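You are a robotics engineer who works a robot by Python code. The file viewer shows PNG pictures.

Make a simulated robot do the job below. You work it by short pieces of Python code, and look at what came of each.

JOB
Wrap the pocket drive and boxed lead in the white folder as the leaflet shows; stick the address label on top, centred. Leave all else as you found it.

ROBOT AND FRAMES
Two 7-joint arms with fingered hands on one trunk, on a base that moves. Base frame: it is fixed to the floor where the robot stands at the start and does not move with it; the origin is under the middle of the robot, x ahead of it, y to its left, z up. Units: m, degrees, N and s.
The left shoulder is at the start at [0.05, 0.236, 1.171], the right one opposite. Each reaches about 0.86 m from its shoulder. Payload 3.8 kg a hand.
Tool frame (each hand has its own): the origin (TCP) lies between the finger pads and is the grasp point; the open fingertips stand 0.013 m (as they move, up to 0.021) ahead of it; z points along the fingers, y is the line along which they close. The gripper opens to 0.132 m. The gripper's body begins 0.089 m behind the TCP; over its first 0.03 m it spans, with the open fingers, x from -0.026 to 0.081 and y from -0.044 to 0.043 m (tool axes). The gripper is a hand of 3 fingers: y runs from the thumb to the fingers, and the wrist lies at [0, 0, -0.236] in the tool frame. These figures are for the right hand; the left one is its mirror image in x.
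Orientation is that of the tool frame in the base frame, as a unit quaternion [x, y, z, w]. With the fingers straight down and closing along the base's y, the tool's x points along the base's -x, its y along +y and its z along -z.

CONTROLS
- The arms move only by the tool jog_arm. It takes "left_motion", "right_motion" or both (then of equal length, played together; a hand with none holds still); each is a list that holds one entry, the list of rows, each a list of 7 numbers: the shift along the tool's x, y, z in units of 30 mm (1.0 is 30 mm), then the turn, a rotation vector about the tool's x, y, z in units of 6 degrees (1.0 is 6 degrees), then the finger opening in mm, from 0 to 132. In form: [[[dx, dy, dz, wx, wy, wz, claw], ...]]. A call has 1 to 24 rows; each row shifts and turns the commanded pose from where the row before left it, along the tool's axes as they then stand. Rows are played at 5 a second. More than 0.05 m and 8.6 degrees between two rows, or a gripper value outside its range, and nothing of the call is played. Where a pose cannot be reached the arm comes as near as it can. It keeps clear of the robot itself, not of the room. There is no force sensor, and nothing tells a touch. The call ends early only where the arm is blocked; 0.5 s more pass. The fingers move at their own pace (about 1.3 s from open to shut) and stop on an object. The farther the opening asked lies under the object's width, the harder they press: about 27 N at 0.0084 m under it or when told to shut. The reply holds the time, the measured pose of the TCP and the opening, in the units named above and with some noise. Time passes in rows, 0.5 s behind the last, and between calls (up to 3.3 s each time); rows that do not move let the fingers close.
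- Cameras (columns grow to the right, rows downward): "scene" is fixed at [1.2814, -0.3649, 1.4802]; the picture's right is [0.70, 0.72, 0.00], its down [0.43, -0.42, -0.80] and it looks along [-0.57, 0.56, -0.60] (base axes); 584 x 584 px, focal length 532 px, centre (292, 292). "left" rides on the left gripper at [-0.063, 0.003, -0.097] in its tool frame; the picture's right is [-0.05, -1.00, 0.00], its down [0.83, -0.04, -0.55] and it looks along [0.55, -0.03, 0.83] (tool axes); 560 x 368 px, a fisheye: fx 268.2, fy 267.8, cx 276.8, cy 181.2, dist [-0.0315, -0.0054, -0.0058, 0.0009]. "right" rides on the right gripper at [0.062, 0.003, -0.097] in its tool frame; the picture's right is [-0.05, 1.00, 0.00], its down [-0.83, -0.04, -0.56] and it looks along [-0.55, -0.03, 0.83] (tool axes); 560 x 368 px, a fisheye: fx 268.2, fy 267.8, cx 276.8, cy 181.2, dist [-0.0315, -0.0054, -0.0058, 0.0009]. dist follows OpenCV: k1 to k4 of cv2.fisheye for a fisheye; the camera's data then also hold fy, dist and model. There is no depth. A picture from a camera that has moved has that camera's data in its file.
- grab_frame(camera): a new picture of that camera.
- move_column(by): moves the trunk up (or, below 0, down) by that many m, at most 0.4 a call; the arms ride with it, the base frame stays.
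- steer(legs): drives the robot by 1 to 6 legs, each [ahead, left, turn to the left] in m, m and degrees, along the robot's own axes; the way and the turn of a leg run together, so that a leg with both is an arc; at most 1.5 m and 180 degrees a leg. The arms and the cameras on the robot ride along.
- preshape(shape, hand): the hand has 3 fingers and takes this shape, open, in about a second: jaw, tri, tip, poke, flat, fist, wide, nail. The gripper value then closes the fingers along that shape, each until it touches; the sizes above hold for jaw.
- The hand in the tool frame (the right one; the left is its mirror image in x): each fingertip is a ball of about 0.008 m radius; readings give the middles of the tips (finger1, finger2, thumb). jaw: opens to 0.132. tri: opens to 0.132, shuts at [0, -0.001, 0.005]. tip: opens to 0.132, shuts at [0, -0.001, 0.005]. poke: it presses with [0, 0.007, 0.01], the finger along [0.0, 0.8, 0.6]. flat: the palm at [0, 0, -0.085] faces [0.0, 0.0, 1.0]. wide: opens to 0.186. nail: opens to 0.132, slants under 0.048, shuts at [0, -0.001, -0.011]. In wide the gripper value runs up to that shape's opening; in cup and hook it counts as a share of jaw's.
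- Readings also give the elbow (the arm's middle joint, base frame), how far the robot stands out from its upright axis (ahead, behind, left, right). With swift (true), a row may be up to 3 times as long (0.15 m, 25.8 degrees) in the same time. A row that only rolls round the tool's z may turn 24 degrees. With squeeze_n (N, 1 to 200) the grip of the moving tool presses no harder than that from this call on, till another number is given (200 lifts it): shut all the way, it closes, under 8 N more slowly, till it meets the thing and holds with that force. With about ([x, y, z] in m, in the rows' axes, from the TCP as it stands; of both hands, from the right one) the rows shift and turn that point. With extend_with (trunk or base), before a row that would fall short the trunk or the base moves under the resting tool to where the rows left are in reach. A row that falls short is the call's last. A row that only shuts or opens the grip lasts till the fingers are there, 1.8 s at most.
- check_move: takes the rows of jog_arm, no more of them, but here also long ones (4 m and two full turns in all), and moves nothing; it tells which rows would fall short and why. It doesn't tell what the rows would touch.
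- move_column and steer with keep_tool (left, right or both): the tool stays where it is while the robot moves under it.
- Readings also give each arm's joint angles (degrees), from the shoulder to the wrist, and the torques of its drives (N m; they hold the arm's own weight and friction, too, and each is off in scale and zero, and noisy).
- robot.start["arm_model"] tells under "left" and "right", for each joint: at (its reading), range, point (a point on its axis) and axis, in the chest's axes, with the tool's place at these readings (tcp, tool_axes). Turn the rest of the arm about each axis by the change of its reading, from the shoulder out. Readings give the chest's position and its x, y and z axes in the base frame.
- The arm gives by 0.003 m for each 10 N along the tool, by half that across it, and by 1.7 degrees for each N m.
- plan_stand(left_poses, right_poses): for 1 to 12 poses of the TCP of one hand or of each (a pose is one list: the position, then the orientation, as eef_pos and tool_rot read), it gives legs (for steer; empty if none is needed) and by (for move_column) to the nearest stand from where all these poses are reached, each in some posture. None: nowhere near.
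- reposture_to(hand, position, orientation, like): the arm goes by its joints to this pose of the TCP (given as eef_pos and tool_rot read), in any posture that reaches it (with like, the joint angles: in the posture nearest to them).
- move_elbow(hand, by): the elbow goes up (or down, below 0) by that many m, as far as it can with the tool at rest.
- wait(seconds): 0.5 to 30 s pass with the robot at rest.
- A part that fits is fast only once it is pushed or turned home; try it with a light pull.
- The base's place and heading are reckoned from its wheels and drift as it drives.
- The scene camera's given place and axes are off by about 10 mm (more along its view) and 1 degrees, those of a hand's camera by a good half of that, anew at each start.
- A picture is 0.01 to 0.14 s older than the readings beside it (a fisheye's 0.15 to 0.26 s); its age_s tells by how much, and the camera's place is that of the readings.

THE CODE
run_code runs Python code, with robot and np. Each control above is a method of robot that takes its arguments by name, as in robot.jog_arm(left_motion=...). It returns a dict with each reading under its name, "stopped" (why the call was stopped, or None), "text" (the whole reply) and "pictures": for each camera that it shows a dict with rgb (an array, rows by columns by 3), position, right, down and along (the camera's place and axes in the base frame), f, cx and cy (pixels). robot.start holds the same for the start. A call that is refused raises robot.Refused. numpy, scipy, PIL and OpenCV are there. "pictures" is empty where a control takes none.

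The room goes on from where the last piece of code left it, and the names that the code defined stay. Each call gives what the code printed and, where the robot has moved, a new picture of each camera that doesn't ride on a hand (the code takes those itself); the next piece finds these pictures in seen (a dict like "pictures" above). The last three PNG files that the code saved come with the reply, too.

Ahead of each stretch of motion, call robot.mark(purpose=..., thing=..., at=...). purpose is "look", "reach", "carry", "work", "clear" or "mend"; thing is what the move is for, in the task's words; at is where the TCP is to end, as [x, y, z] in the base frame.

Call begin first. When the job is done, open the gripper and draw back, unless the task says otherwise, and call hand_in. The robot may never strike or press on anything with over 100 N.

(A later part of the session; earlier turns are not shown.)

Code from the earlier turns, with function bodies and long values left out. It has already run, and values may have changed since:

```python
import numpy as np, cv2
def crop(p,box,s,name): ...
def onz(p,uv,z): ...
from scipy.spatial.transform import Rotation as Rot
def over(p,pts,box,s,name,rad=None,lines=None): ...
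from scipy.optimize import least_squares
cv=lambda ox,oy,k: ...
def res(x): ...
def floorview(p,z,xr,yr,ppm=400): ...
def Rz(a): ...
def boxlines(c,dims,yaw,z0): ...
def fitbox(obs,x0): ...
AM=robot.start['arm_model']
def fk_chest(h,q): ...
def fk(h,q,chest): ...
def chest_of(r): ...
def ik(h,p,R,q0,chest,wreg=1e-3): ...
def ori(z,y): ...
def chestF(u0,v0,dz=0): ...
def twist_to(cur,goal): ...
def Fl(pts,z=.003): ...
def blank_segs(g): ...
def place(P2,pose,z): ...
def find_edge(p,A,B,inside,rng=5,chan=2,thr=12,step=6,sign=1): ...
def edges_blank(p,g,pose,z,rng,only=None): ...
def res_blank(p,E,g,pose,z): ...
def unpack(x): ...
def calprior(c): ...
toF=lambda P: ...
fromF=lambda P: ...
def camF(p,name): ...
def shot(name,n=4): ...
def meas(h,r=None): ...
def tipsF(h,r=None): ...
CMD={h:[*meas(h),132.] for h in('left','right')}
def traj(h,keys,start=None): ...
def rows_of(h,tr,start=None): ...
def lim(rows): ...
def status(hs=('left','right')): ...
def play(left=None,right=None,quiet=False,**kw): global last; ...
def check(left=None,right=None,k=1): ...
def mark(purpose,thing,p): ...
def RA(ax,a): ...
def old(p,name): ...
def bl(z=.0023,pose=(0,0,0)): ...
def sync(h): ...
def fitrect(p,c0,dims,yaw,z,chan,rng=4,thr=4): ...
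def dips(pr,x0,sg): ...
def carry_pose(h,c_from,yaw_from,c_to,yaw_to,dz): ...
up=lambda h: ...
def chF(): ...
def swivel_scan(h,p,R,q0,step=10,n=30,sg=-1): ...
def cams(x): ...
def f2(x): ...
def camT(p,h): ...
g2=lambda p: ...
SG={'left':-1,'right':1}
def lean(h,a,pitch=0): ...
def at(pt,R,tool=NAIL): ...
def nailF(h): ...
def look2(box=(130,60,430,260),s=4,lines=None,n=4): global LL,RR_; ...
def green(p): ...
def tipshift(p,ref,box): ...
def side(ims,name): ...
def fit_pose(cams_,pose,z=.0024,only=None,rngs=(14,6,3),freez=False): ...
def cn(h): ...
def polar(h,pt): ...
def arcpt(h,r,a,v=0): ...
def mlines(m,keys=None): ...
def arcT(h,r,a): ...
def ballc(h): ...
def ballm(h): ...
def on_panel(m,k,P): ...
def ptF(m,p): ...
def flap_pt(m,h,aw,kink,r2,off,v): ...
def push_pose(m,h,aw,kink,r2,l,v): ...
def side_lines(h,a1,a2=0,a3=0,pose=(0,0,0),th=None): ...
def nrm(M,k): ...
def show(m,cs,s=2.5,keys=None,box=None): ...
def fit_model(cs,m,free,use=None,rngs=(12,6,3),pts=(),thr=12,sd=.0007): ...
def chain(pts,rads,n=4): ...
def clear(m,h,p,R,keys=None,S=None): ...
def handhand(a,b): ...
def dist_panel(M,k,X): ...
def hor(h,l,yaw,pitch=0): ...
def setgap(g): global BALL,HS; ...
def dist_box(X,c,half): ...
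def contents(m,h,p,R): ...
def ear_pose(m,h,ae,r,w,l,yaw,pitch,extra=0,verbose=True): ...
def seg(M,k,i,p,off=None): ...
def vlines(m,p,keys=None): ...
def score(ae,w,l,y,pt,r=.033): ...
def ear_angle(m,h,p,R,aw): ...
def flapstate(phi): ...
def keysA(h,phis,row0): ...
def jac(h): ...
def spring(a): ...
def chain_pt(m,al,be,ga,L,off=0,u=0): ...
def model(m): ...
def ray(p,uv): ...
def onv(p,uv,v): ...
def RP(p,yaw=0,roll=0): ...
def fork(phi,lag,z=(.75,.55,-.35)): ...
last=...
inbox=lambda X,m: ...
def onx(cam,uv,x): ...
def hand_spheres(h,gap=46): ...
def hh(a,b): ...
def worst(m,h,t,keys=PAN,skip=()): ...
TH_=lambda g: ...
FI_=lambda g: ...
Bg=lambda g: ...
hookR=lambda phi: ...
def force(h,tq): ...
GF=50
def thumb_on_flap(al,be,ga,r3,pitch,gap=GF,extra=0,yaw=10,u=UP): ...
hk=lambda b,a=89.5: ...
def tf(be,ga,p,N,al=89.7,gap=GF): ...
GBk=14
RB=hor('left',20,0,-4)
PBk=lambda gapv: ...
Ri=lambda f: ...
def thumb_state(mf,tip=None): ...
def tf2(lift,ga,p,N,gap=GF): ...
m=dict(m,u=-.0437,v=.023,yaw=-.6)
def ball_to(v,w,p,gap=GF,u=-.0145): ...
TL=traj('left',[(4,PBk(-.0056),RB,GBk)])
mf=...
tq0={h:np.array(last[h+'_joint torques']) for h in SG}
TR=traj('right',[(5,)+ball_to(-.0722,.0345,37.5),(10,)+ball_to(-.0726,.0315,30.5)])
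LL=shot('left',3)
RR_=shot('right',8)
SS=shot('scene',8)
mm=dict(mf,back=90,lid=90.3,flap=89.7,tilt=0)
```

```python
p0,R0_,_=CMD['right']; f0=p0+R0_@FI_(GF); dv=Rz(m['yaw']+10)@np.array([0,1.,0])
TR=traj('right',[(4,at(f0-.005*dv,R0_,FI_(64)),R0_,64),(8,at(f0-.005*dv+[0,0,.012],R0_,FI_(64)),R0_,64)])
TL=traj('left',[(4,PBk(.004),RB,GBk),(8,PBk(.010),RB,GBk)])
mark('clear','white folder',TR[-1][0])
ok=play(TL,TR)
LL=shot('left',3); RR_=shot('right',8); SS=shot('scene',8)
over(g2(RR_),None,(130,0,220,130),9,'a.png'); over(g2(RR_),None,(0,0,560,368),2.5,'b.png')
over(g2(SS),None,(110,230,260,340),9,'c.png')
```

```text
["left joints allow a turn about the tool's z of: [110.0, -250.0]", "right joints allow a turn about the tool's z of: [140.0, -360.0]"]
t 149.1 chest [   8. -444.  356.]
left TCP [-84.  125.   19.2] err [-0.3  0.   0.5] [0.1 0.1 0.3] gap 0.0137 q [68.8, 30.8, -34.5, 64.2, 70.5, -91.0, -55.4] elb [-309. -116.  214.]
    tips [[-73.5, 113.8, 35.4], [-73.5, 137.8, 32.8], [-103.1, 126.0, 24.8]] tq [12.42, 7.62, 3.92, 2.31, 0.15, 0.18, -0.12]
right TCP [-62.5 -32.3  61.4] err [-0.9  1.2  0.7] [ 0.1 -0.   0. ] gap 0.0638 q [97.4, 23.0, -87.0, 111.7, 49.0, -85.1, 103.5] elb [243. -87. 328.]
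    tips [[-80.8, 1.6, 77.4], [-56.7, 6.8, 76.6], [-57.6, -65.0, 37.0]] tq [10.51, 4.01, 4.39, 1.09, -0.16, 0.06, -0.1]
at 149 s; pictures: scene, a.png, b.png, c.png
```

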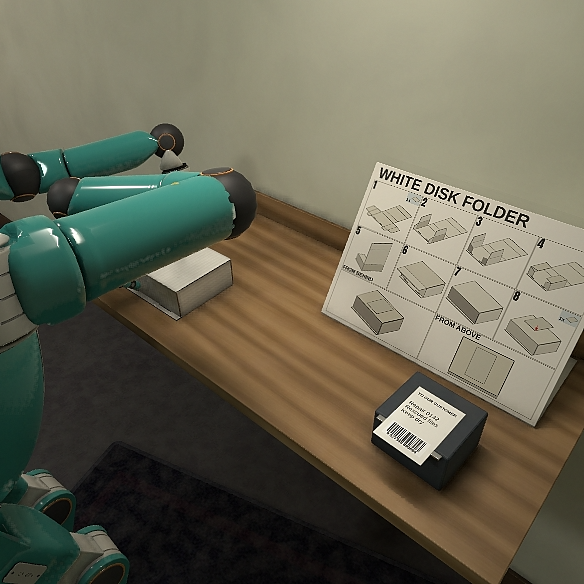

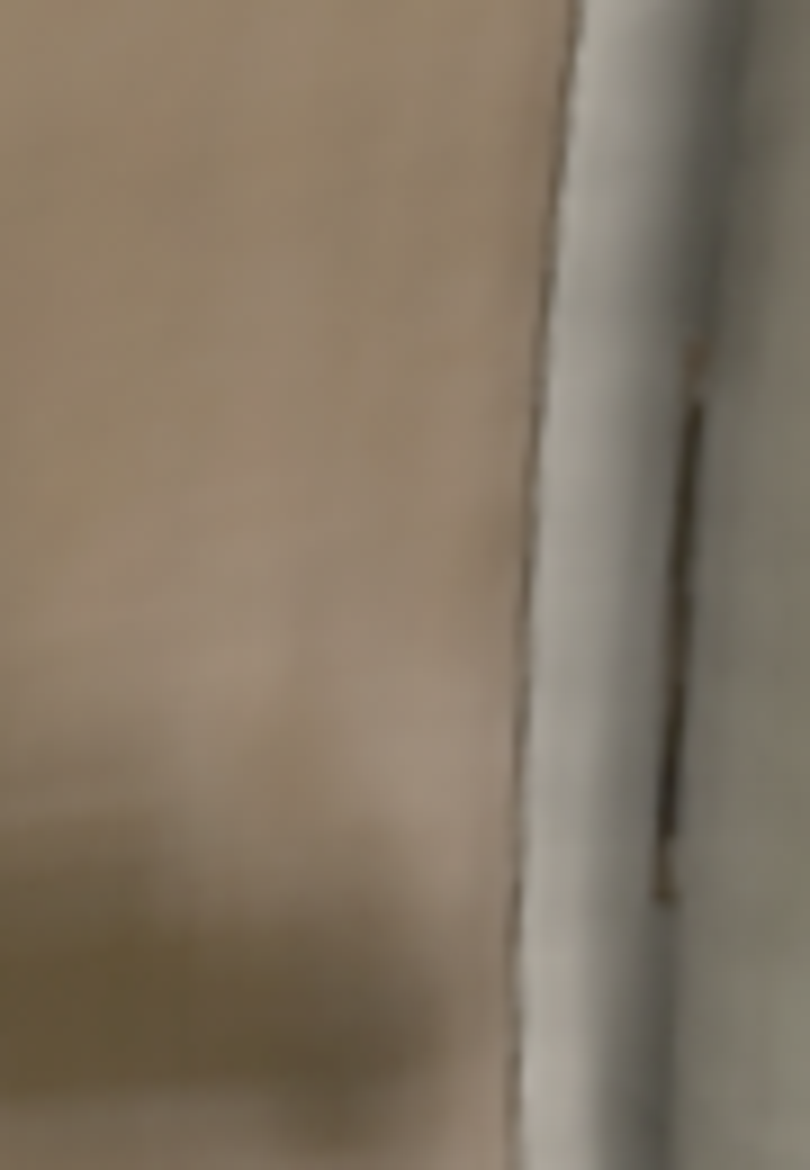

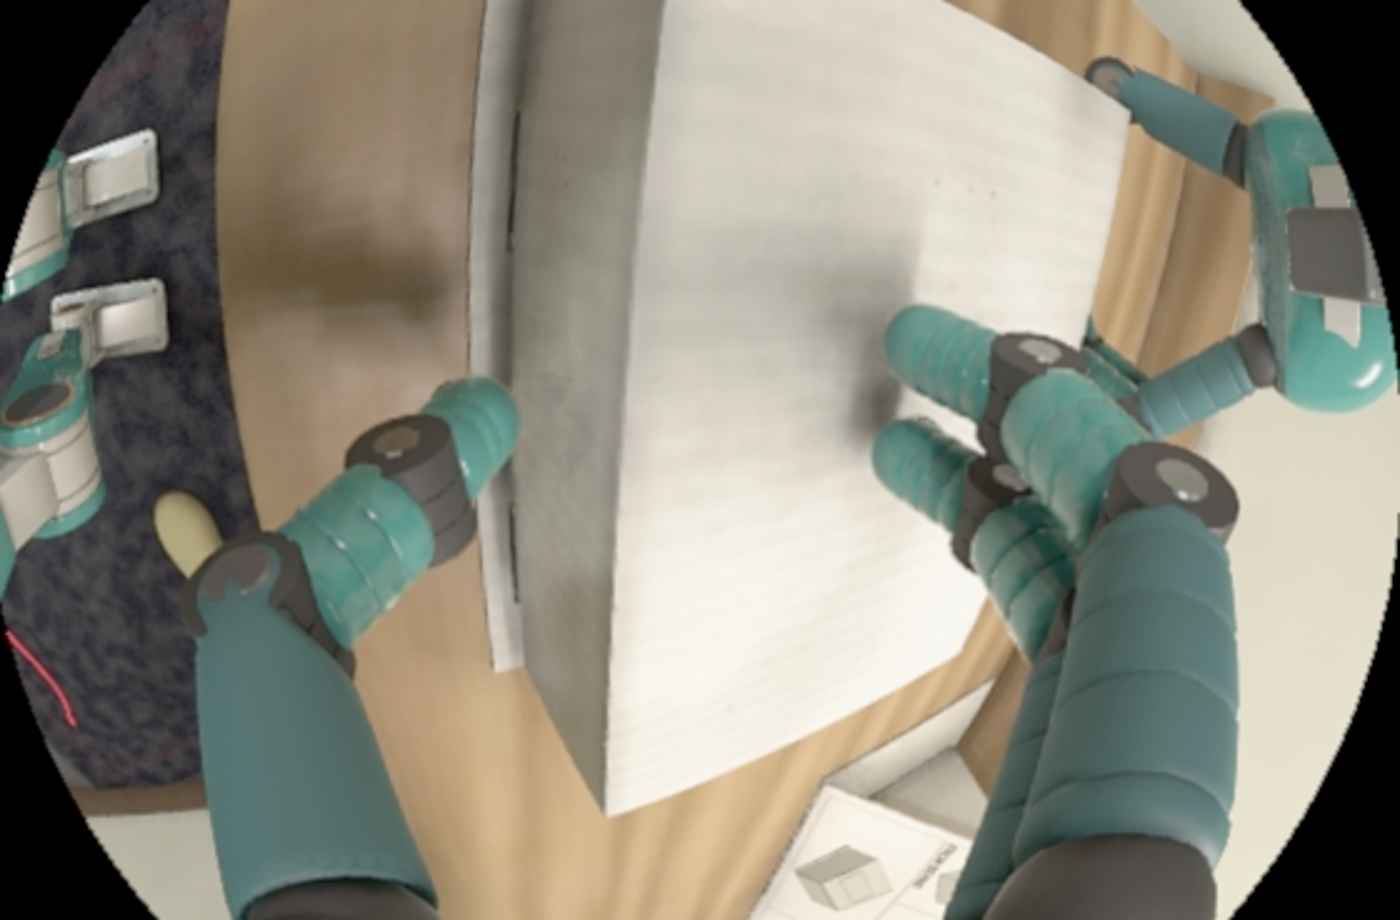

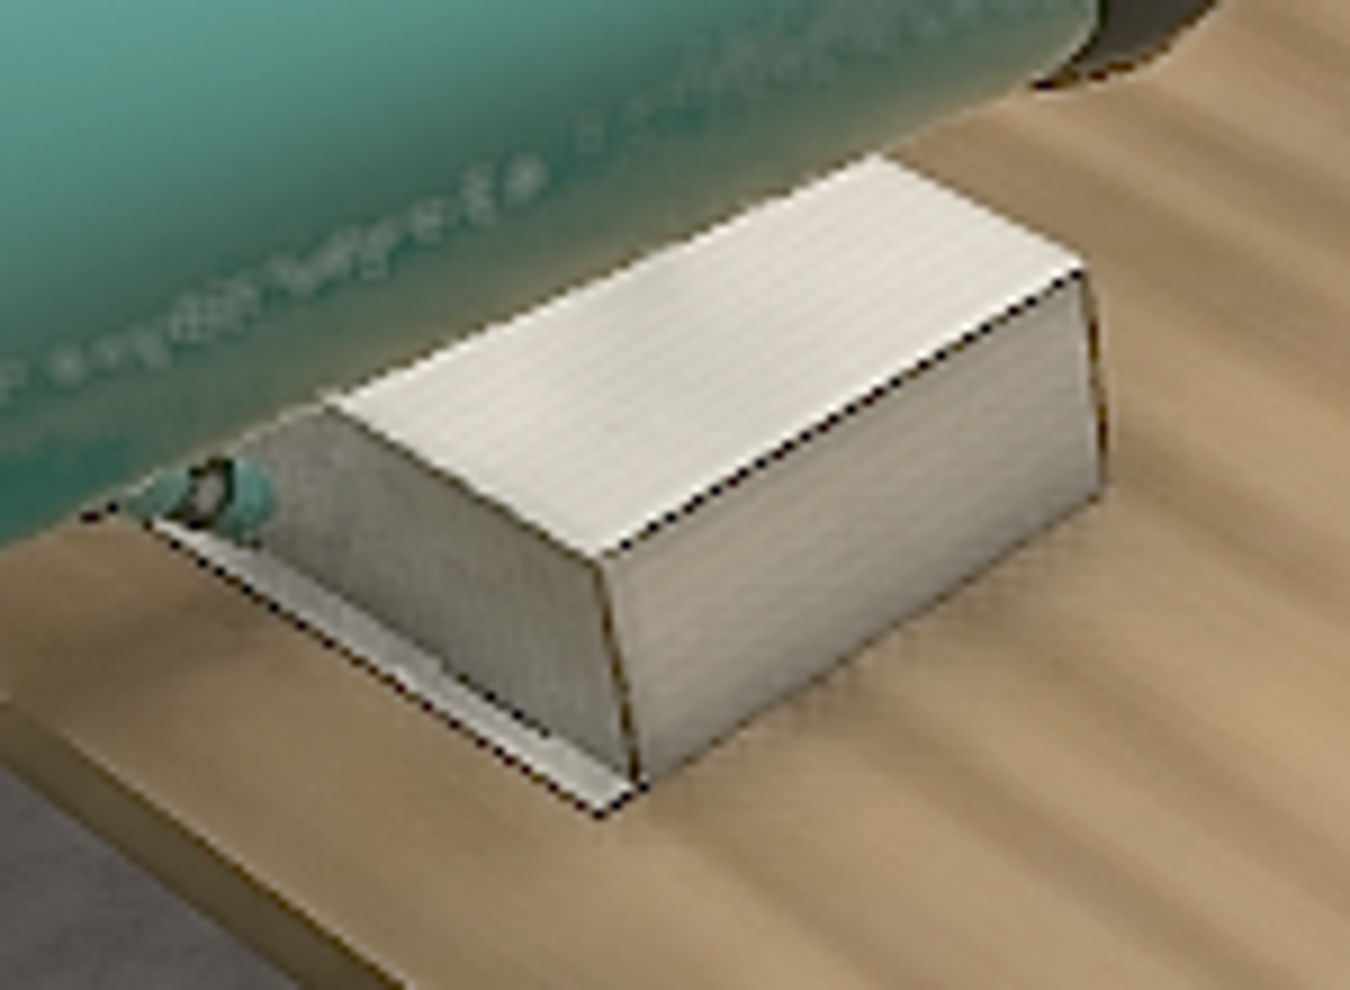

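```python
mf=fit_model([LL,RR_,SS],dict(mf,back=90,lid=90,flap=90),['u','v','yaw','back','lid','flap'],use={'lid':[0,1,3],'flap':[1],'base':[0]},rngs=(6,4,3),sd=.001,thr=10)
m=dict(mf)
SS=shot('scene',12)
crop(SS,(355,360,505,500),9,'a.png')
kl=cv(355,360,9)
for z in(.070,.075,.080): print(z,[np.round(onz(SS,np.array(uv,float),z)*1000,1)[:2].tolist() for uv in[(419,386),(466,414),(420,465),(373,432)]])
```

```text
{'u': -43.6, 'v': 24.3, 'yaw': -0.5, 'back': 90.4, 'lid': 89.3, 'flap': 89.5} n 209 res 0.09 [ 0.  -1.3 -0.1 -0.3  0.5 -0.9  0.3  0.2 -0.1]
0.07 [[521.4, 25.1], [598.8, 20.5], [589.6, -94.7], [514.2, -89.3]]
0.075 [[523.1, 20.6], [599.8, 16.1], [590.8, -98.1], [516.0, -92.8]]
0.08 [[524.8, 16.2], [600.9, 11.6], [591.9, -101.6], [517.8, -96.3]]
at 149 s; pictures: a.png
```

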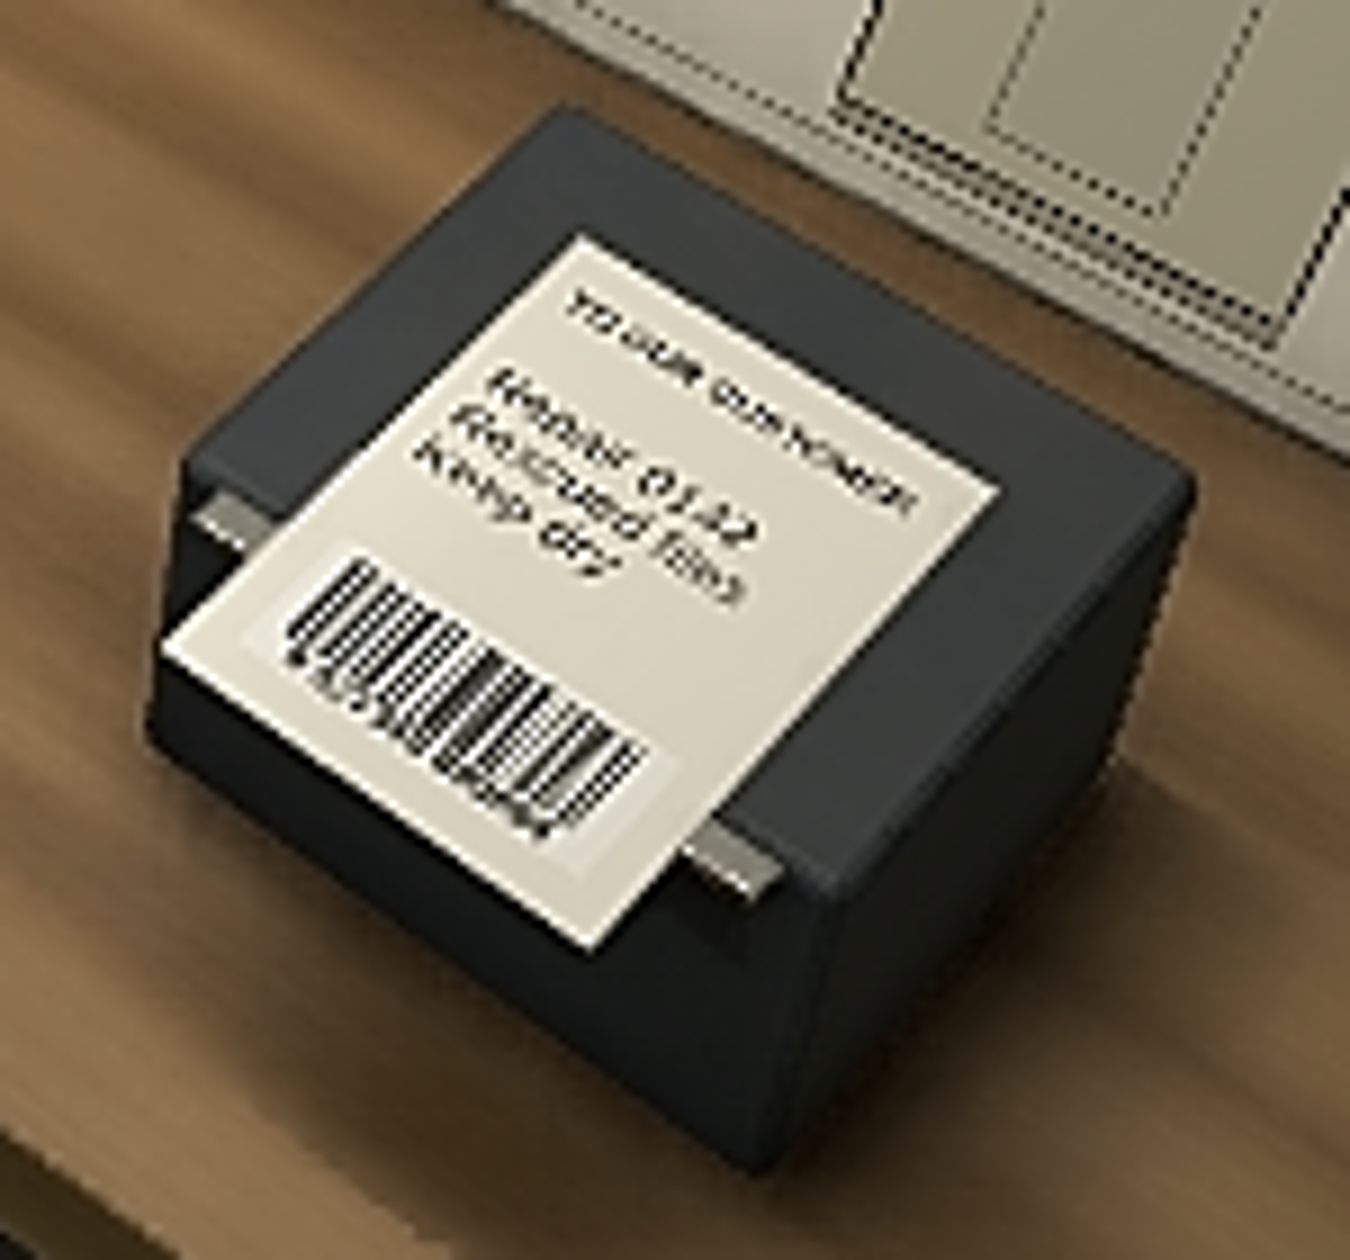

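```python
for b,t in(((760,1178),(832,897)),((143,740),(183,462))):
    B=onz(SS,kl(*b),-.0025); d=ray(SS,kl(*t)); o=SS['position']; s=((B-o)[:2]@d[:2])/(d[:2]@d[:2]); print(np.round(B*1000,1),np.round((o+s*d)*1000,1))
ZL=.0735
for nm,L in(('label',[(580,232),(1003,490),(592,953),(160,645)]),('lip',[(192,520),(755,905),(783,872)]),('top',[(183,462),(832,897),(1200,480),(565,100)])):
    print(nm,[np.round(onz(SS,kl(*uv),ZL)*1000,1)[:2].tolist() for uv in L])
q0=np.array(last['right_joint angles'],float)
def RG(pitch,yaw): # pitch from vertical, absolute yaw in F
    a=np.radians(pitch); return Rz(yaw)@ori([0,np.sin(a),-np.cos(a)],[0,np.cos(a),np.sin(a)])
def chk(h,poses):
    tr=[(p,R,c) for p,R,c in poses]; t=robot.check_move(**{h+'_motion':[rows_of(h,tr)]})['text']; return t.split('\n')[0][:330]
for yaw in(0,20,35,50):
    for pitch in(80,):
        a=(np.array([.565,-.085,.074]),RG(pitch,yaw-4),30); mid=(np.array([.25,-.08,.15]),RG(60,yaw),30)
        up=(CMD['right'][0]+[.03,0,.06],RG(35,max(yaw,10)),30)
        b=(np.array([-.030,-.020,.088]),RG(pitch-14,yaw),30); b2=(np.array([-.030+.04*np.sin(np.radians(yaw)),-.060,.090]),RG(pitch-14,yaw),30)
        print(yaw,pitch,'|',chk('right',[up,mid,a,mid,b,b2]))
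```

```text
[613.4 -63.8  -2.5] [612.3 -64.1  69.4]
[495.4 -56.1  -2.5] [495.8 -55.9  69.1]
label [[521.8, 23.2], [599.4, 17.4], [591.0, -97.4], [514.0, -91.2]]
lip [[504.8, -68.0], [605.1, -75.4], [605.6, -67.8]]
top [[497.5, -59.2], [613.1, -67.1], [622.3, 38.8], [505.1, 48.1]]
0 80 | right hand would fall short: row 2, 3, 4, 5, 6 (row 2: joint 4 at its end (1 is at the shoulder); short by 0.171 m and 16.0 degrees; the last pose is in reach with the trunk moved by -0.25 m; with extend_with the robot looks for a place from which the rows are in reach)
20 80 | right hand would fall short: row 2, 3, 4, 5 (row 2: joint 4 at its end (1 is at the shoulder); short by 0.188 m and 16.0 degrees; another posture of the arm reaches the last pose; with extend_with the robot looks for a place from which the rows are in reach)
35 80 | right hand would fall short: row 2, 3, 4, 5 (row 2: joint 4 at its end (1 is at the shoulder); short by 0.189 m and 16.0 degrees; another posture of the arm reaches the last pose; with extend_with the robot looks for a place from which the rows are in reach)
50 80 | every row is in reach
at 149 s; pictures: scene
```

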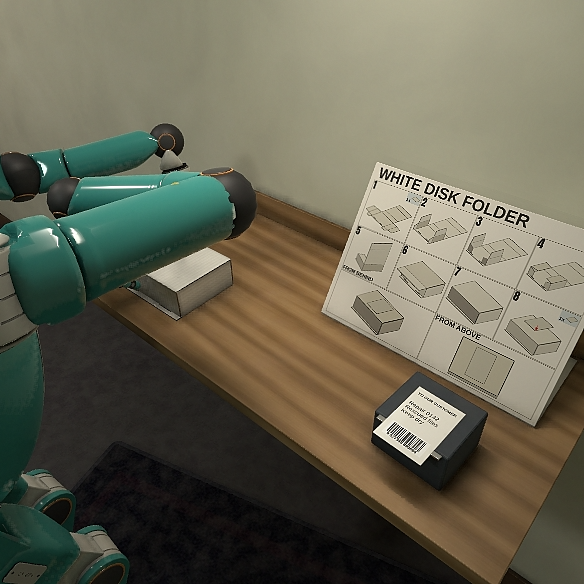

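```python
ZL=.071
LC=np.array([onz(SS,kl(*uv),ZL) for uv in[(160,645),(592,953),(1003,490),(580,232)]]); lc=LC.mean(0); ly=np.degrees(np.arctan2(*((LC[1]-LC[0]+LC[2]-LC[3])[[1,0]]))); print(np.round(lc*1000,1),ly,np.linalg.norm(LC[1]-LC[0]),np.linalg.norm(LC[3]-LC[0]))
PIN=np.array([0,-.0005,.0045])
def plan_label(yaw,pitch=82):
    g=np.array([.012,-.047,0.]); Rl=Rz(ly); Rh=RG(pitch,yaw+ly); pg=lc+Rl@g
    p0,R0_,c0=CMD['right']
    A=traj('right',[(4,p0+[.012,-.012,.045],RG(36,14),56),(10,np.array([.14,-.035,.125]),RG(58,yaw),40),(17,np.array([.42,-.115,.105]),RG(76,yaw),34),(24,at(pg,Rh,PIN)-Rh[:,2]*.045,Rh,34)])
    B=traj('right',[(6,at(pg,Rh,PIN),Rh,34)],A[-1])
    Rb=Rz(m['yaw'])@RA('x',-15)@RG(90,yaw); pb=ptF(m,[.012,-.045,.0625+.027])
    C=traj('right',[(4,B[-1][0]+[0,-.004,.025],RG(pitch,yaw+ly),0),(12,np.array([.30,-.050,.115]),RG(80,yaw),0),(22,at(pb,Rb,PIN),Rb,0)],B[-1])
    E=traj('right',[(4,C[-1][0]+[0.008,-.022,.008],Rb,20)],C[-1])
    return A,B,C,E
for yaw in(15,25,35):
    A,B,C,E=plan_label(yaw); T=(A+B+C+E); idx=list(range(2,len(T),3))+[len(T)-1]
    print(yaw,lim(rows_of('right',A)),idx,'|',chk('right',[T[i] for i in idx]))
    q=q0
    for i in range(len(T)):
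        q,e1,e2=ik('right',T[i][0],T[i][1],q,chF())
        if i in(9,16,29,41,len(T)-1): print('   ',i,np.round(q),round(e1,1))
```

```text
[555.8 -35.   71. ] -4.407514368951117 0.07757794250750327 0.11519199252403409
15 (np.float64(47.0), np.float64(4.3)) [2, 5, 8, 11, 14, 17, 20, 23, 26, 29, 32, 35, 38, 41, 44, 47, 50, 53, 55] | right hand would fall short: row 3, 4, 5, 6, 7, 8, 9, 10, 11, 12, 13, 14, 15, 16 (row 3: joint 4 at its end (1 is at the shoulder); short by 0.025 m and 3.0 degrees; another posture of the arm reaches the last pose; with extend_with the robot looks for a place from which the rows are in reach)
    9 [ 130.   36. -147.  144.    1.  -80.  156.] 24.0
    16 [ 35. 112. -94. 132. -87. -60. 160.] 0.0
    29 [ -6. 101. -50. 105. -89. -63. 172.] 9.9
    41 [ -8.  79. -23. 139. -53. -38. 110.] 0.0
    55 [ 19.  11. -56. 128. -45. -67.  50.] 0.0
25 (np.float64(46.8), np.float64(4.8)) [2, 5, 8, 11, 14, 17, 20, 23, 26, 29, 32, 35, 38, 41, 44, 47, 50, 53, 55] | right hand would fall short: row 3, 4, 5, 6, 7, 8, 9, 10, 11, 12, 13, 14, 15 (row 3: joint 3, 4 at its end (1 is at the shoulder); short by 0.027 m and 3.0 degrees; another posture of the arm reaches the last pose; with extend_with the robot looks for a place from which the rows are in reach)
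    9 [ 125.   55. -147.  144.  -18.  -65.  140.] 17.9
    16 [  6. 113. -63. 124. -99. -58. 172.] 0.2
    29 [-66. 115.   4. 106. -86. -67. 172.] 27.6
    41 [-66. 143.  12. 130. -66. -80. 157.] 0.0
    55 [-66. 147.  59. 140. -16. -43. 130.] 108.6
35 (np.float64(46.7), np.float64(6.2)) [2, 5, 8, 11, 14, 17, 20, 23, 26, 29, 32, 35, 38, 41, 44, 47, 50, 53, 55] | right hand would fall short: row 4, 5 (row 4: the arm would meet the robot's body; short by 0.116 m and 10.0 degrees; another posture of the arm reaches the last pose; with extend_with the robot looks for a place from which the rows are in reach)
    9 [ 124.   65. -147.  144.  -27.  -53.  133.] 4.5
    16 [-63. 139. -14. 115. -90. -88. 172.] 6.7
    29 [-66. 120.  -1. 102. -91. -72. 172.] 35.8
    41 [-66. 135.  15. 123. -82. -67. 165.] 0.0
    55 [-66. 147.  57. 138. -26. -38. 136.] 100.8
at 149 s; pictures: scene
```

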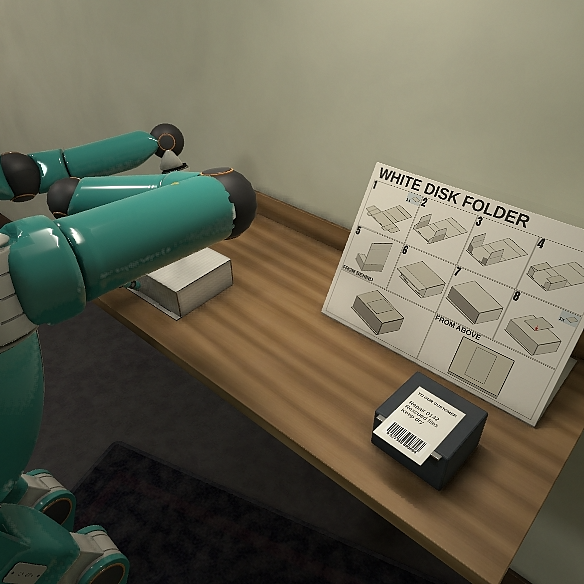

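```python
rng=np.random.default_rng(0); rg=np.array(AM['right']['range'])
def sols(h,p,R,ch,n=14):
    out=[]
    for i in range(n):
        q,e1,e2=ik(h,p,R,rng.uniform(rg[:,0]*.7+rg[:,1]*.3,rg[:,0]*.3+rg[:,1]*.7),ch,wreg=1e-5)
        if e1<1 and e2<.5 and not any(np.abs(q-o).max()<12 for o in out): out.append(q)
    out.sort(key=lambda q:np.abs((q-rg.mean(1))/(np.diff(rg)[:,0]/2)).max())
    return [np.round(q).astype(int).tolist()+[np.round(fk(h,q,ch)[2][3]*1000).astype(int).tolist() if np.ndim(fk(h,q,ch)[2])==2 else ''] for q in out[:3]]
for back in(0,.14):
  ch=chF(); ch=(ch[0]+[0,-back,0],ch[1])
  for yaw in(0,25):
    A,B,C,E=plan_label(yaw); print('back',back,'yaw',yaw)
    for nm,t in(('pick',B[-1]),('mid',C[11]),('place',C[-1])): print('  ',nm,sols('right',t[0],t[1],ch,8))
```

```text
back 0 yaw 0
   pick [[-11, 17, 44, 111, 90, -37, -59, [360, -552, 71]], [-6, 101, -49, 111, 105, 65, -13, [572, -418, 387]], [-27, 43, 22, 110, -16, 7, 67, [468, -600, 178]]]
   mid [[-14, 32, -7, 143, -19, -36, 44, [413, -554, 99]], [-6, 59, -24, 144, -40, -52, 82, [520, -483, 179]], [-4, 63, -27, 144, 138, 55, -94, [532, -468, 194]]]
   place [[24, 0, -58, 114, -58, -79, 56, [218, -362, 34]], [22, -1, -57, 114, 121, 77, -126, [212, -374, 33]]]
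back 0 yaw 25
   pick [[-15, 41, 34, 89, -47, 52, 91, [473, -546, 145]], [-22, 53, 23, 88, -22, 44, 75, [511, -554, 201]], [-26, 87, -13, 88, -132, -53, -153, [571, -479, 337]]]
   mid [[-18, 54, 3, 133, 42, -8, 5, [508, -538, 185]], [-17, 68, -5, 133, -55, -11, 109, [547, -505, 243]], [-9, 86, -22, 133, 108, 29, -46, [572, -444, 316]]]
   place [[20, 15, -49, 126, -30, -53, 46, [304, -377, 34]], [39, 28, -66, 127, 147, 67, -108, [358, -268, 86]]]
back 0.14 yaw 0
   pick [[4, 31, 27, 97, 75, -23, -42, [429, -595, 82]], [-3, 50, 11, 96, 52, -3, -1, [500, -613, 148]], [-3, 51, 10, 96, 32, -2, 20, [504, -613, 153]]]
   mid [[12, 34, -10, 123, -11, -41, 44, [425, -543, 78]], [33, 69, -48, 124, 151, 57, -83, [532, -457, 229]]]
   place [[42, 1, -46, 96, -43, -71, 61, [213, -401, 71]], [43, 2, -47, 96, 138, 72, -118, [216, -396, 73]]]
back 0.14 yaw 25
   pick [[11, 81, -31, 73, 34, 41, 43, [565, -535, 279]], [18, 85, -44, 73, 45, 45, 37, [567, -520, 298]], [5, 72, -12, 72, 10, 37, 58, [555, -556, 240]]]
   mid [[12, 55, -10, 113, 46, -13, 6, [510, -538, 158]], [13, 60, -14, 113, 27, -10, 29, [525, -531, 181]], [40, 84, -58, 115, 117, 26, -41, [557, -464, 308]]]
   place [[43, 21, -46, 105, -18, -47, 59, [320, -383, 88]]]
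at 149 s; pictures: none, as the robot has not moved
```

```python
def plan_label(yaw,pitch=84,k2=(.03,-.030,.112,68),k3=(.28,-.055,.090,86)):
    g=np.array([.012,-.0475,0.]); Rl=Rz(ly); Rh=RG(pitch,yaw+ly); pg=lc+Rl@g
    p0,R0_,c0=CMD['right']
    A=traj('right',[(3,p0+[.008,-.010,.035],RG(38,14),56),(9,np.array(k2[:3]),RG(k2[3],yaw),40),(16,np.array(k3[:3]),RG(k3[3],yaw+3),34),(24,at(pg,Rh,PIN)-Rh[:,2]*.045,Rh,34)])
    B=traj('right',[(6,at(pg,Rh,PIN),Rh,34)],A[-1])
    Rb=Rz(m['yaw'])@RA('x',-15)@RG(90,yaw); pb=ptF(m,[.012,-.045,.0625+.027])
    C=traj('right',[(4,B[-1][0]+[0,-.004,.022],RG(pitch,yaw+ly),0),(12,np.array([.30,-.040,.100]),RG(84,yaw),0),(22,at(pb,Rb,PIN),Rb,0)],B[-1])
    E=traj('right',[(4,C[-1][0]+[0.008,-.022,.008],Rb,20)],C[-1])
    return A,B,C,E
for yaw in(15,25,32):
    A,B,C,E=plan_label(yaw); T=(A+B+C+E); idx=list(range(2,len(T),3))+[len(T)-1]
    print(yaw,lim(rows_of('right',A)),'|',chk('right',[T[i] for i in idx])[:260])
A,B,C,E=plan_label(25)
p1=CMD['right'][0]+[.01,-.01,.06]; q1,_,_=ik('right',p1,RG(36,14),q0,chF())
q2,e1,_=ik('right',A[-1][0],A[-1][1],np.array([-22,53,23,88,-22,44,75.]),chF()); print(np.round(q1),np.round(q2),e1)
for f in np.linspace(0,1,11):
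    p,R,pts=fk('right',q1+(q2-q1)*f,chF()); print(round(f,1),np.round(p*1000),np.round(R[:,2],2),np.round(pts[3]*1000))
```

```text
15 (np.float64(48.4), np.float64(5.8)) | every row is in reach
25 (np.float64(49.5), np.float64(6.2)) | every row is in reach
32 (np.float64(50.2), np.float64(6.9)) | every row is in reach
[107.  28. -89. 122.  51. -84. 108.] [-25.  49.  28.  86. -23.  52.  74.] 0.000672154054124777
0.0 [-52. -43. 121.] [-0.14  0.57 -0.81] [254. -82. 391.]
0.1 [-114.  -33.  132.] [-0.46  0.47 -0.76] [287. -87. 325.]
0.2 [-134.   10.  163.] [-0.67  0.47 -0.57] [ 321. -108.  263.]
0.3 [-102.   72.  190.] [-0.75  0.56 -0.35] [ 355. -143.  207.]
0.4 [-22. 132. 196.] [-0.7   0.7  -0.15] [ 387. -192.  162.]
0.5 [ 92. 168. 181.] [-0.58  0.82  0.  ] [ 417. -251.  129.]
0.6 [218. 166. 152.] [-0.44  0.89  0.1 ] [ 442. -318.  111.]
0.7 [339. 127. 121.] [-0.34  0.93  0.14] [ 464. -388.  109.]
0.8 [442.  58.  96.] [-0.3   0.95  0.13] [ 480. -457.  123.]
0.9 [522. -30.  80.] [-0.31  0.95  0.05] [ 491. -522.  153.]
1.0 [ 581. -129.   77.] [-0.35  0.93 -0.1 ] [ 496. -578.  197.]
at 149 s; pictures: scene
```

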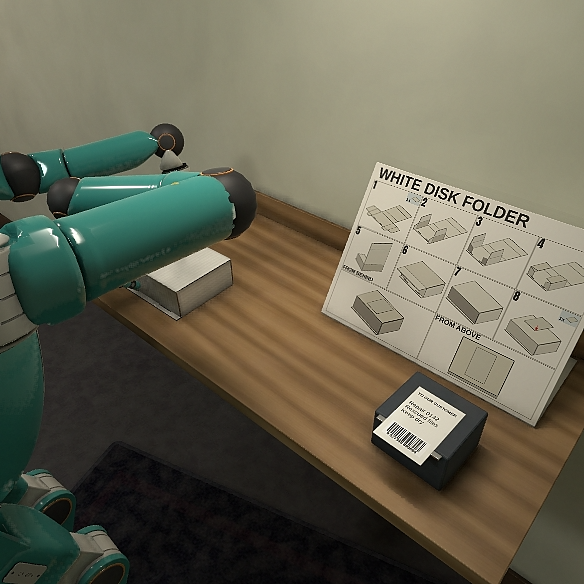

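```python
YW=17; g=np.array([.010,-.0475,0.]); Rh=RG(84,YW+ly); pg=lc+Rz(ly)@g
p0,R0_,c0=CMD['right']
A=traj('right',[(3,p0+[.010,-.010,.034],RG(39,14),56),(8,np.array([.035,-.032,.114]),RG(67,YW),42),(14,np.array([.245,-.055,.092]),RG(85,YW+3),36),(19,np.array([.455,-.122,.080]),RG(85,YW-2),34),(24,at(pg,Rh,PIN)-Rh[:,2]*.045,Rh,34)])
def disp_clear(t):
    S=hand_spheres('right',t[2]); X=(t[0]+S[:,:3]@t[1].T-lc)@Rz(ly)
    return round(1000*float(min((dist_box(X,[0,.024,-.036],[.06,.056,.036])-S[:,3]).min(),(dist_box(X,[0,0,0],[.039,.058,.0005])-S[:,3]).min())))
print(lim(rows_of('right',A))); print([(worst(m,'right',t,['lid','flap','Rw','base'])[0],disp_clear(t)) for t in A])
r=robot.check_move(right_motion=[rows_of('right',A)])['text']; print(r[:300])
if 'every row is in reach' in r and lim(rows_of('right',A))[0]<49.5:
    mark('reach','address label',A[-1][0])
    ok=play(None,A)
    RR_=shot('right',6); SS=shot('scene',4)
    over(g2(RR_),None,(0,0,560,368),2.5,'a.png',lines=[np.r_[LC,LC[:1]]])
```

```text
(np.float64(49.1), np.float64(6.5))
[(11.5, 521), (13.3, 516), (13.5, 510), (11.5, 499), (9.5, 482), (9.8, 460), (11.7, 436), (11.4, 410), (13.9, 381), (36.7, 348), (56.6, 312), (49.0, 275), (42.6, 239), (38.4, 205), (35.5, 175), (32.7, 149), (30.2, 108), (28.2, 76), (26.8, 55), (26.0, 36), (25.3, 32), (24.7, 33), (24.4, 32), (24.4, 32)]
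right hand would fall short: row 21, 22, 23, 24 (row 21: joint 3, 7 at its end (1 is at the shoulder); short by 0.019 m and 0.0 degrees; another posture of the arm reaches the last pose; with extend_with the robot looks for a place from which the rows are in reach)
right fingertips at the last pose,
at 149 s; pictures: scene
```

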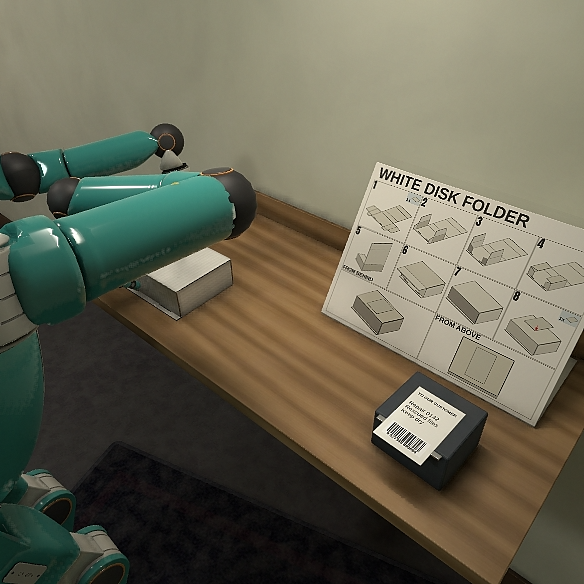

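```python
def follow(h,T,q,ch):
    Q=[]
    for t in T:
        q,e1,e2=ik(h,t[0],t[1],q,ch); Q.append((q,e1))
    return Q
def elbow_to(h,t,q,ch,z):
    rg=np.array(AM[h]['range'])
    for zz in np.linspace(fk(h,q,ch)[2][3][2],z,12)[1:]:
        def f(x):
            pp,RR,pts=fk(h,x,ch); return np.r_[(pp-t[0])*100,Rot.from_matrix(t[1].T@RR).as_rotvec()*20,(pts[3][2]-zz)*3]
        q=least_squares(f,np.clip(q,rg[:,0]+2.1,rg[:,1]-2.1),bounds=(rg[:,0]+2,rg[:,1]-2),max_nfev=40).x
    return q
ch=chF()
A1=traj('right',[(3,p0+[.012,-.011,.034],RG(39,14),56),(9,np.array([.060,-.032,.116]),RG(66,YW+3),42)])
Q=follow('right',A1,q0,ch); print(np.round(Q[-1][0]),np.round(fk('right',Q[-1][0],ch)[2][3]*1000))
A2=traj('right',[(7,np.array([.245,-.060,.094]),RG(82,YW+2),36),(12,np.array([.450,-.122,.080]),RG(85,YW-2),34),(18,at(pg,Rh,PIN)-Rh[:,2]*.045,Rh,34)],A1[-1])
_,B,C,E=plan_label(YW)
for z in(.20,.13,.08):
    q=elbow_to('right',A1[-1],Q[-1][0],ch,z); print(z,np.round(q),np.round(fk('right',q,ch)[2][3]*1000))
    Q2=follow('right',A2+B+C+E,q,ch)
    for i in(6,11,17,23,35,45): print('    ',i,np.round(Q2[i][0]),round(Q2[i][1],1),np.round(fk('right',Q2[i][0],ch)[2][3]*1000))
```

```text
[ 60.  48. -76. 143. -13. -86.  82.] [ 430. -192.  201.]
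0.2 [ 41.  40. -58. 142. -14. -81.  62.] [ 417. -262.  122.]
     6 [-14.  44. -12. 137. -19. -17.  51.] 0.0 [ 467. -542.  137.]
     11 [-34.  43.  18. 117. -14.  23.  60.] 0.0 [ 463. -627.  200.]
     17 [-27.  42.  31.  96. -30.  41.  79.] 0.0 [ 466. -603.  178.]
     23 [-19.  40.  31.  95. -40.  39.  86.] 0.0 [ 466. -570.  151.]
     35 [ -12.   11.   16.  132. -113.   35.  135.] 0.0 [ 316. -552.   58.]
     45 [ -15.  -23.  -28.  121. -164.   26.  139.] 13.5 [ 109. -539.   81.]
0.13 [ 34.  36. -52. 142. -14. -79.  54.] [ 404. -290.   97.]
     6 [-15.  42. -10. 137. -13. -17.  44.] 0.0 [ 460. -546.  132.]
     11 [-35.  45.  17. 116.  -9.  22.  55.] 0.0 [ 469. -626.  207.]
     17 [-28.  43.  30.  96. -26.  40.  76.] 0.0 [ 472. -604.  187.]
     23 [-20.  42.  30.  95. -37.  38.  85.] 0.0 [ 470. -571.  156.]
     35 [ -12.   11.   16.  132. -113.   35.  135.] 0.0 [ 316. -552.   58.]
     45 [ -15.  -23.  -28.  121. -164.   26.  139.] 13.5 [ 109. -539.   81.]
0.08 [ 30.  32. -48. 142. -14. -77.  48.] [ 391. -312.   80.]
     6 [-15.  41. -10. 137.  -9. -16.  40.] 0.0 [ 455. -549.  129.]
     11 [-35.  46.  16. 116.  -5.  22.  52.] 0.0 [ 473. -625.  212.]
     17 [-29.  45.  29.  96. -23.  39.  74.] 0.0 [ 476. -604.  192.]
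     23 [-21.  42.  29.  95. -36.  37.  83.] 0.0 [ 472. -572.  160.]
     35 [ -12.   11.   16.  132. -113.   35.  135.] 0.0 [ 316. -552.   58.]
     45 [ -15.  -23.  -28.  121. -164.   26.  139.] 13.5 [ 109. -539.   81.]
at 149 s; pictures: none, as the robot has not moved
```

```python
A1=traj('right',[(3,p0+[.012,-.011,.034],RG(39,14),56),(7,np.array([.030,-.030,.116]),RG(62,YW+2),46),(11,np.array([.125,-.022,.100]),RG(78,YW+3),40)])
print(lim(rows_of('right',A1)),[worst(m,'right',t,['lid','flap','Rw','base'])[0] for t in A1])
Q=follow('right',A1,q0,ch); print(np.round(Q[-1][0]),np.round(fk('right',Q[-1][0],ch)[2][3]*1000))
A2=traj('right',[(5,np.array([.270,-.062,.090]),RG(85,YW+2),36),(10,np.array([.455,-.122,.080]),RG(85,YW-2),34),(15,at(pg,Rh,PIN)-Rh[:,2]*.045,Rh,34)],A1[-1])
Q2=follow('right',A2,Q[-1][0],ch); print([np.round(Q2[i][0]).tolist() for i in(4,9,14)])
T=A1+A2; print(chk('right',T[1:22:1][:21]+[T[23],T[-1]]))
```

```text
(np.float64(30.6), np.float64(6.6)) [12.0, 14.1, 14.4, 12.6, 11.2, 12.9, 13.8, 12.7, 30.7, 53.1, 51.8]
[ 31.  56. -60. 139. -35. -59.  80.] [ 492. -319.  160.]
[[-16.0, 49.0, -11.0, 133.0, -54.0, -13.0, 90.0], [-30.0, 34.0, 24.0, 116.0, -40.0, 28.0, 83.0], [-23.0, 35.0, 37.0, 96.0, -43.0, 46.0, 89.0]]
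right hand would fall short: row 22, 23 (row 22: joint 7 at its end (1 is at the shoulder); short by 0.047 m and 1.0 degrees; another posture of the arm reaches the last pose; with extend_with the robot looks for a place from which the rows are in reach)
at 149 s; pictures: scene
```

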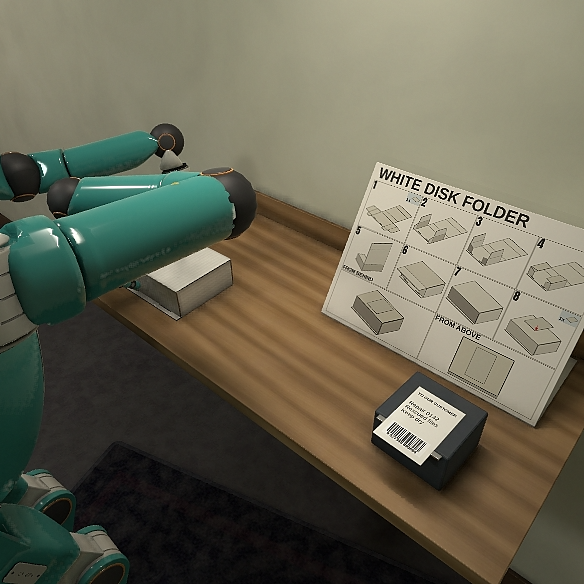

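```python
mark('reach','address label',A2[-1][0])
ok=play(None,A1)
ez=toF(last['right_elbow'])[2]; print(ez)
if ok and ez>.13:
    last=robot.move_elbow(hand='right',by=round(float(.10-ez),3)); print(last['stopped']); status(('right',))
_,B,C,E=plan_label(YW)
print(lim(rows_of('right',A2)),chk('right',A2+B))
```

```text
["right joints allow a turn about the tool's z of: [190.0, -310.0]"]
t 151.8 chest [   8. -446.  357.]
right TCP [127.1 -21.5 100.7] err [2.1 0.5 0.7] [-0.1 -0.1 -0.1] gap 0.0392 q [86.3, 55.4, -122.1, 138.4, -37.0, -89.2, 121.0] elb [ 436. -148.  317.]
    tips [[112.2, -14.2, 127.4], [134.0, -6.6, 127.8], [127.9, -24.1, 71.7]] tq [8.26, 4.64, 2.25, 3.65, -0.49, -0.44, -0.08]
0.3174999999999999
None
right TCP [127.2 -21.2 100.3] err [2.2 0.8 0.3] [-0.2 -0.1 -0.3] gap 0.0404 q [16.0, 45.1, -42.2, 137.8, -28.6, -49.3, 61.3] elb [ 461. -387.  108.]
    tips [[112.4, -14.9, 126.1], [134.9, -7.3, 126.5], [128.0, -23.9, 71.3]] tq [3.83, 5.46, 2.02, 7.05, -0.36, 0.43, -0.07]
(np.float64(42.7), np.float64(1.9)) every row is in reach
at 154 s; pictures: scene
```

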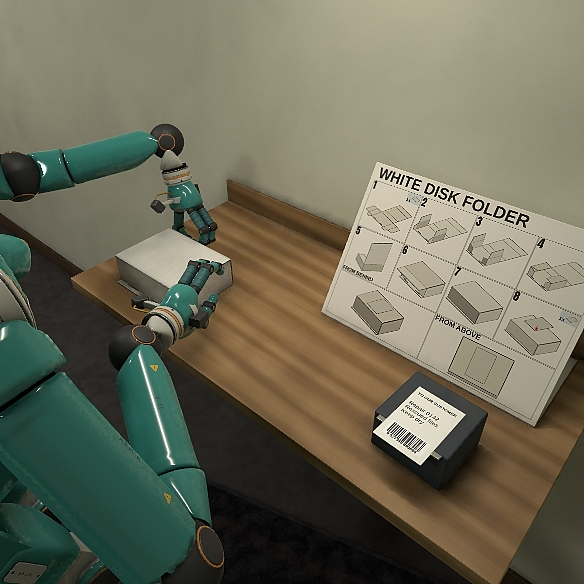

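```python
print([disp_clear(t) for t in A2])
mark('reach','address label',A2[-1][0])
ok=play(None,A2)
RR_=shot('right',6); SS=shot('scene',4)
over(g2(RR_),None,(0,0,560,368),2.5,'a.png',lines=[np.r_[LC,LC[:1]]])
```

```text
[293, 271, 243, 214, 188, 167, 138, 103, 75, 55, 37, 32, 33, 32, 32]
["right joints allow a turn about the tool's z of: [160.0, -280.0]"]
t 157.7 chest [   8. -446.  357.]
right TCP [ 574.  -132.1   78.4] err [ 1.1 -0.9  1.7] [-0.   0.1  0.1] gap 0.0344 q [-25.5, 39.2, 34.1, 96.1, -36.0, 42.7, 83.8] elb [ 459. -599.  164.]
    tips [[560.0, -126.2, 102.8], [583.2, -121.1, 102.2], [573.4, -130.6, 51.5]] tq [-2.39, 10.58, 3.76, 4.92, 0.48, 0.13, -0.08]
at 158 s; pictures: scene, a.png
```

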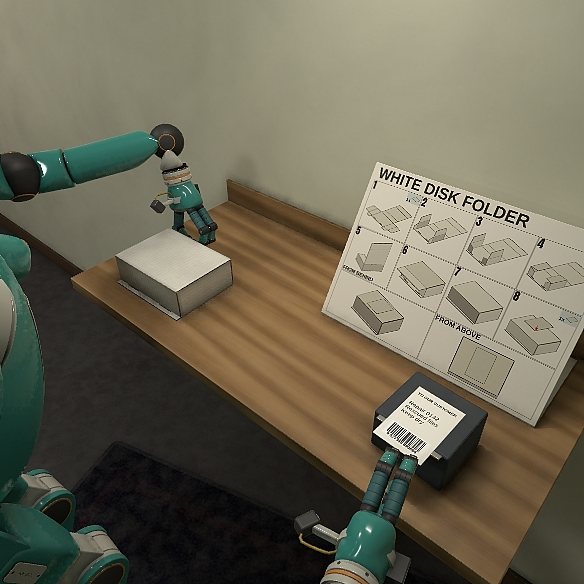

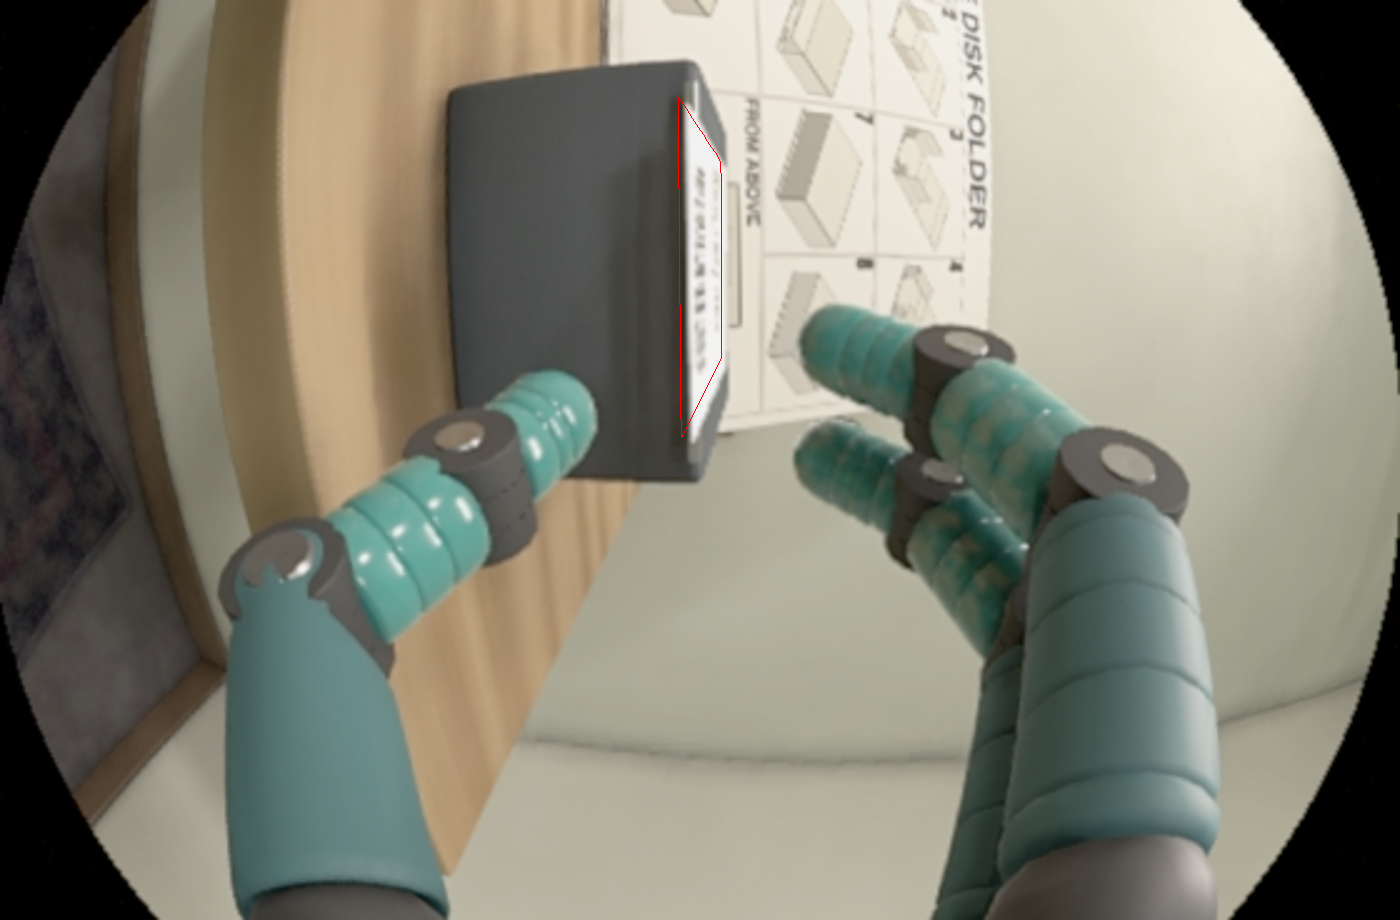

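```python
SS=shot('scene',8)
p,R=meas('right'); S=hand_spheres('right',34.4)
over(SS,(p+S[:,:3]@R.T)[[12,24,16,28,20,32]],(360,400,450,500),11,'b.png',rad=.008)
over(g2(RR_),None,(255,15,305,200),6,'a.png')
```

```text
at 158 s; pictures: b.png, a.png
```

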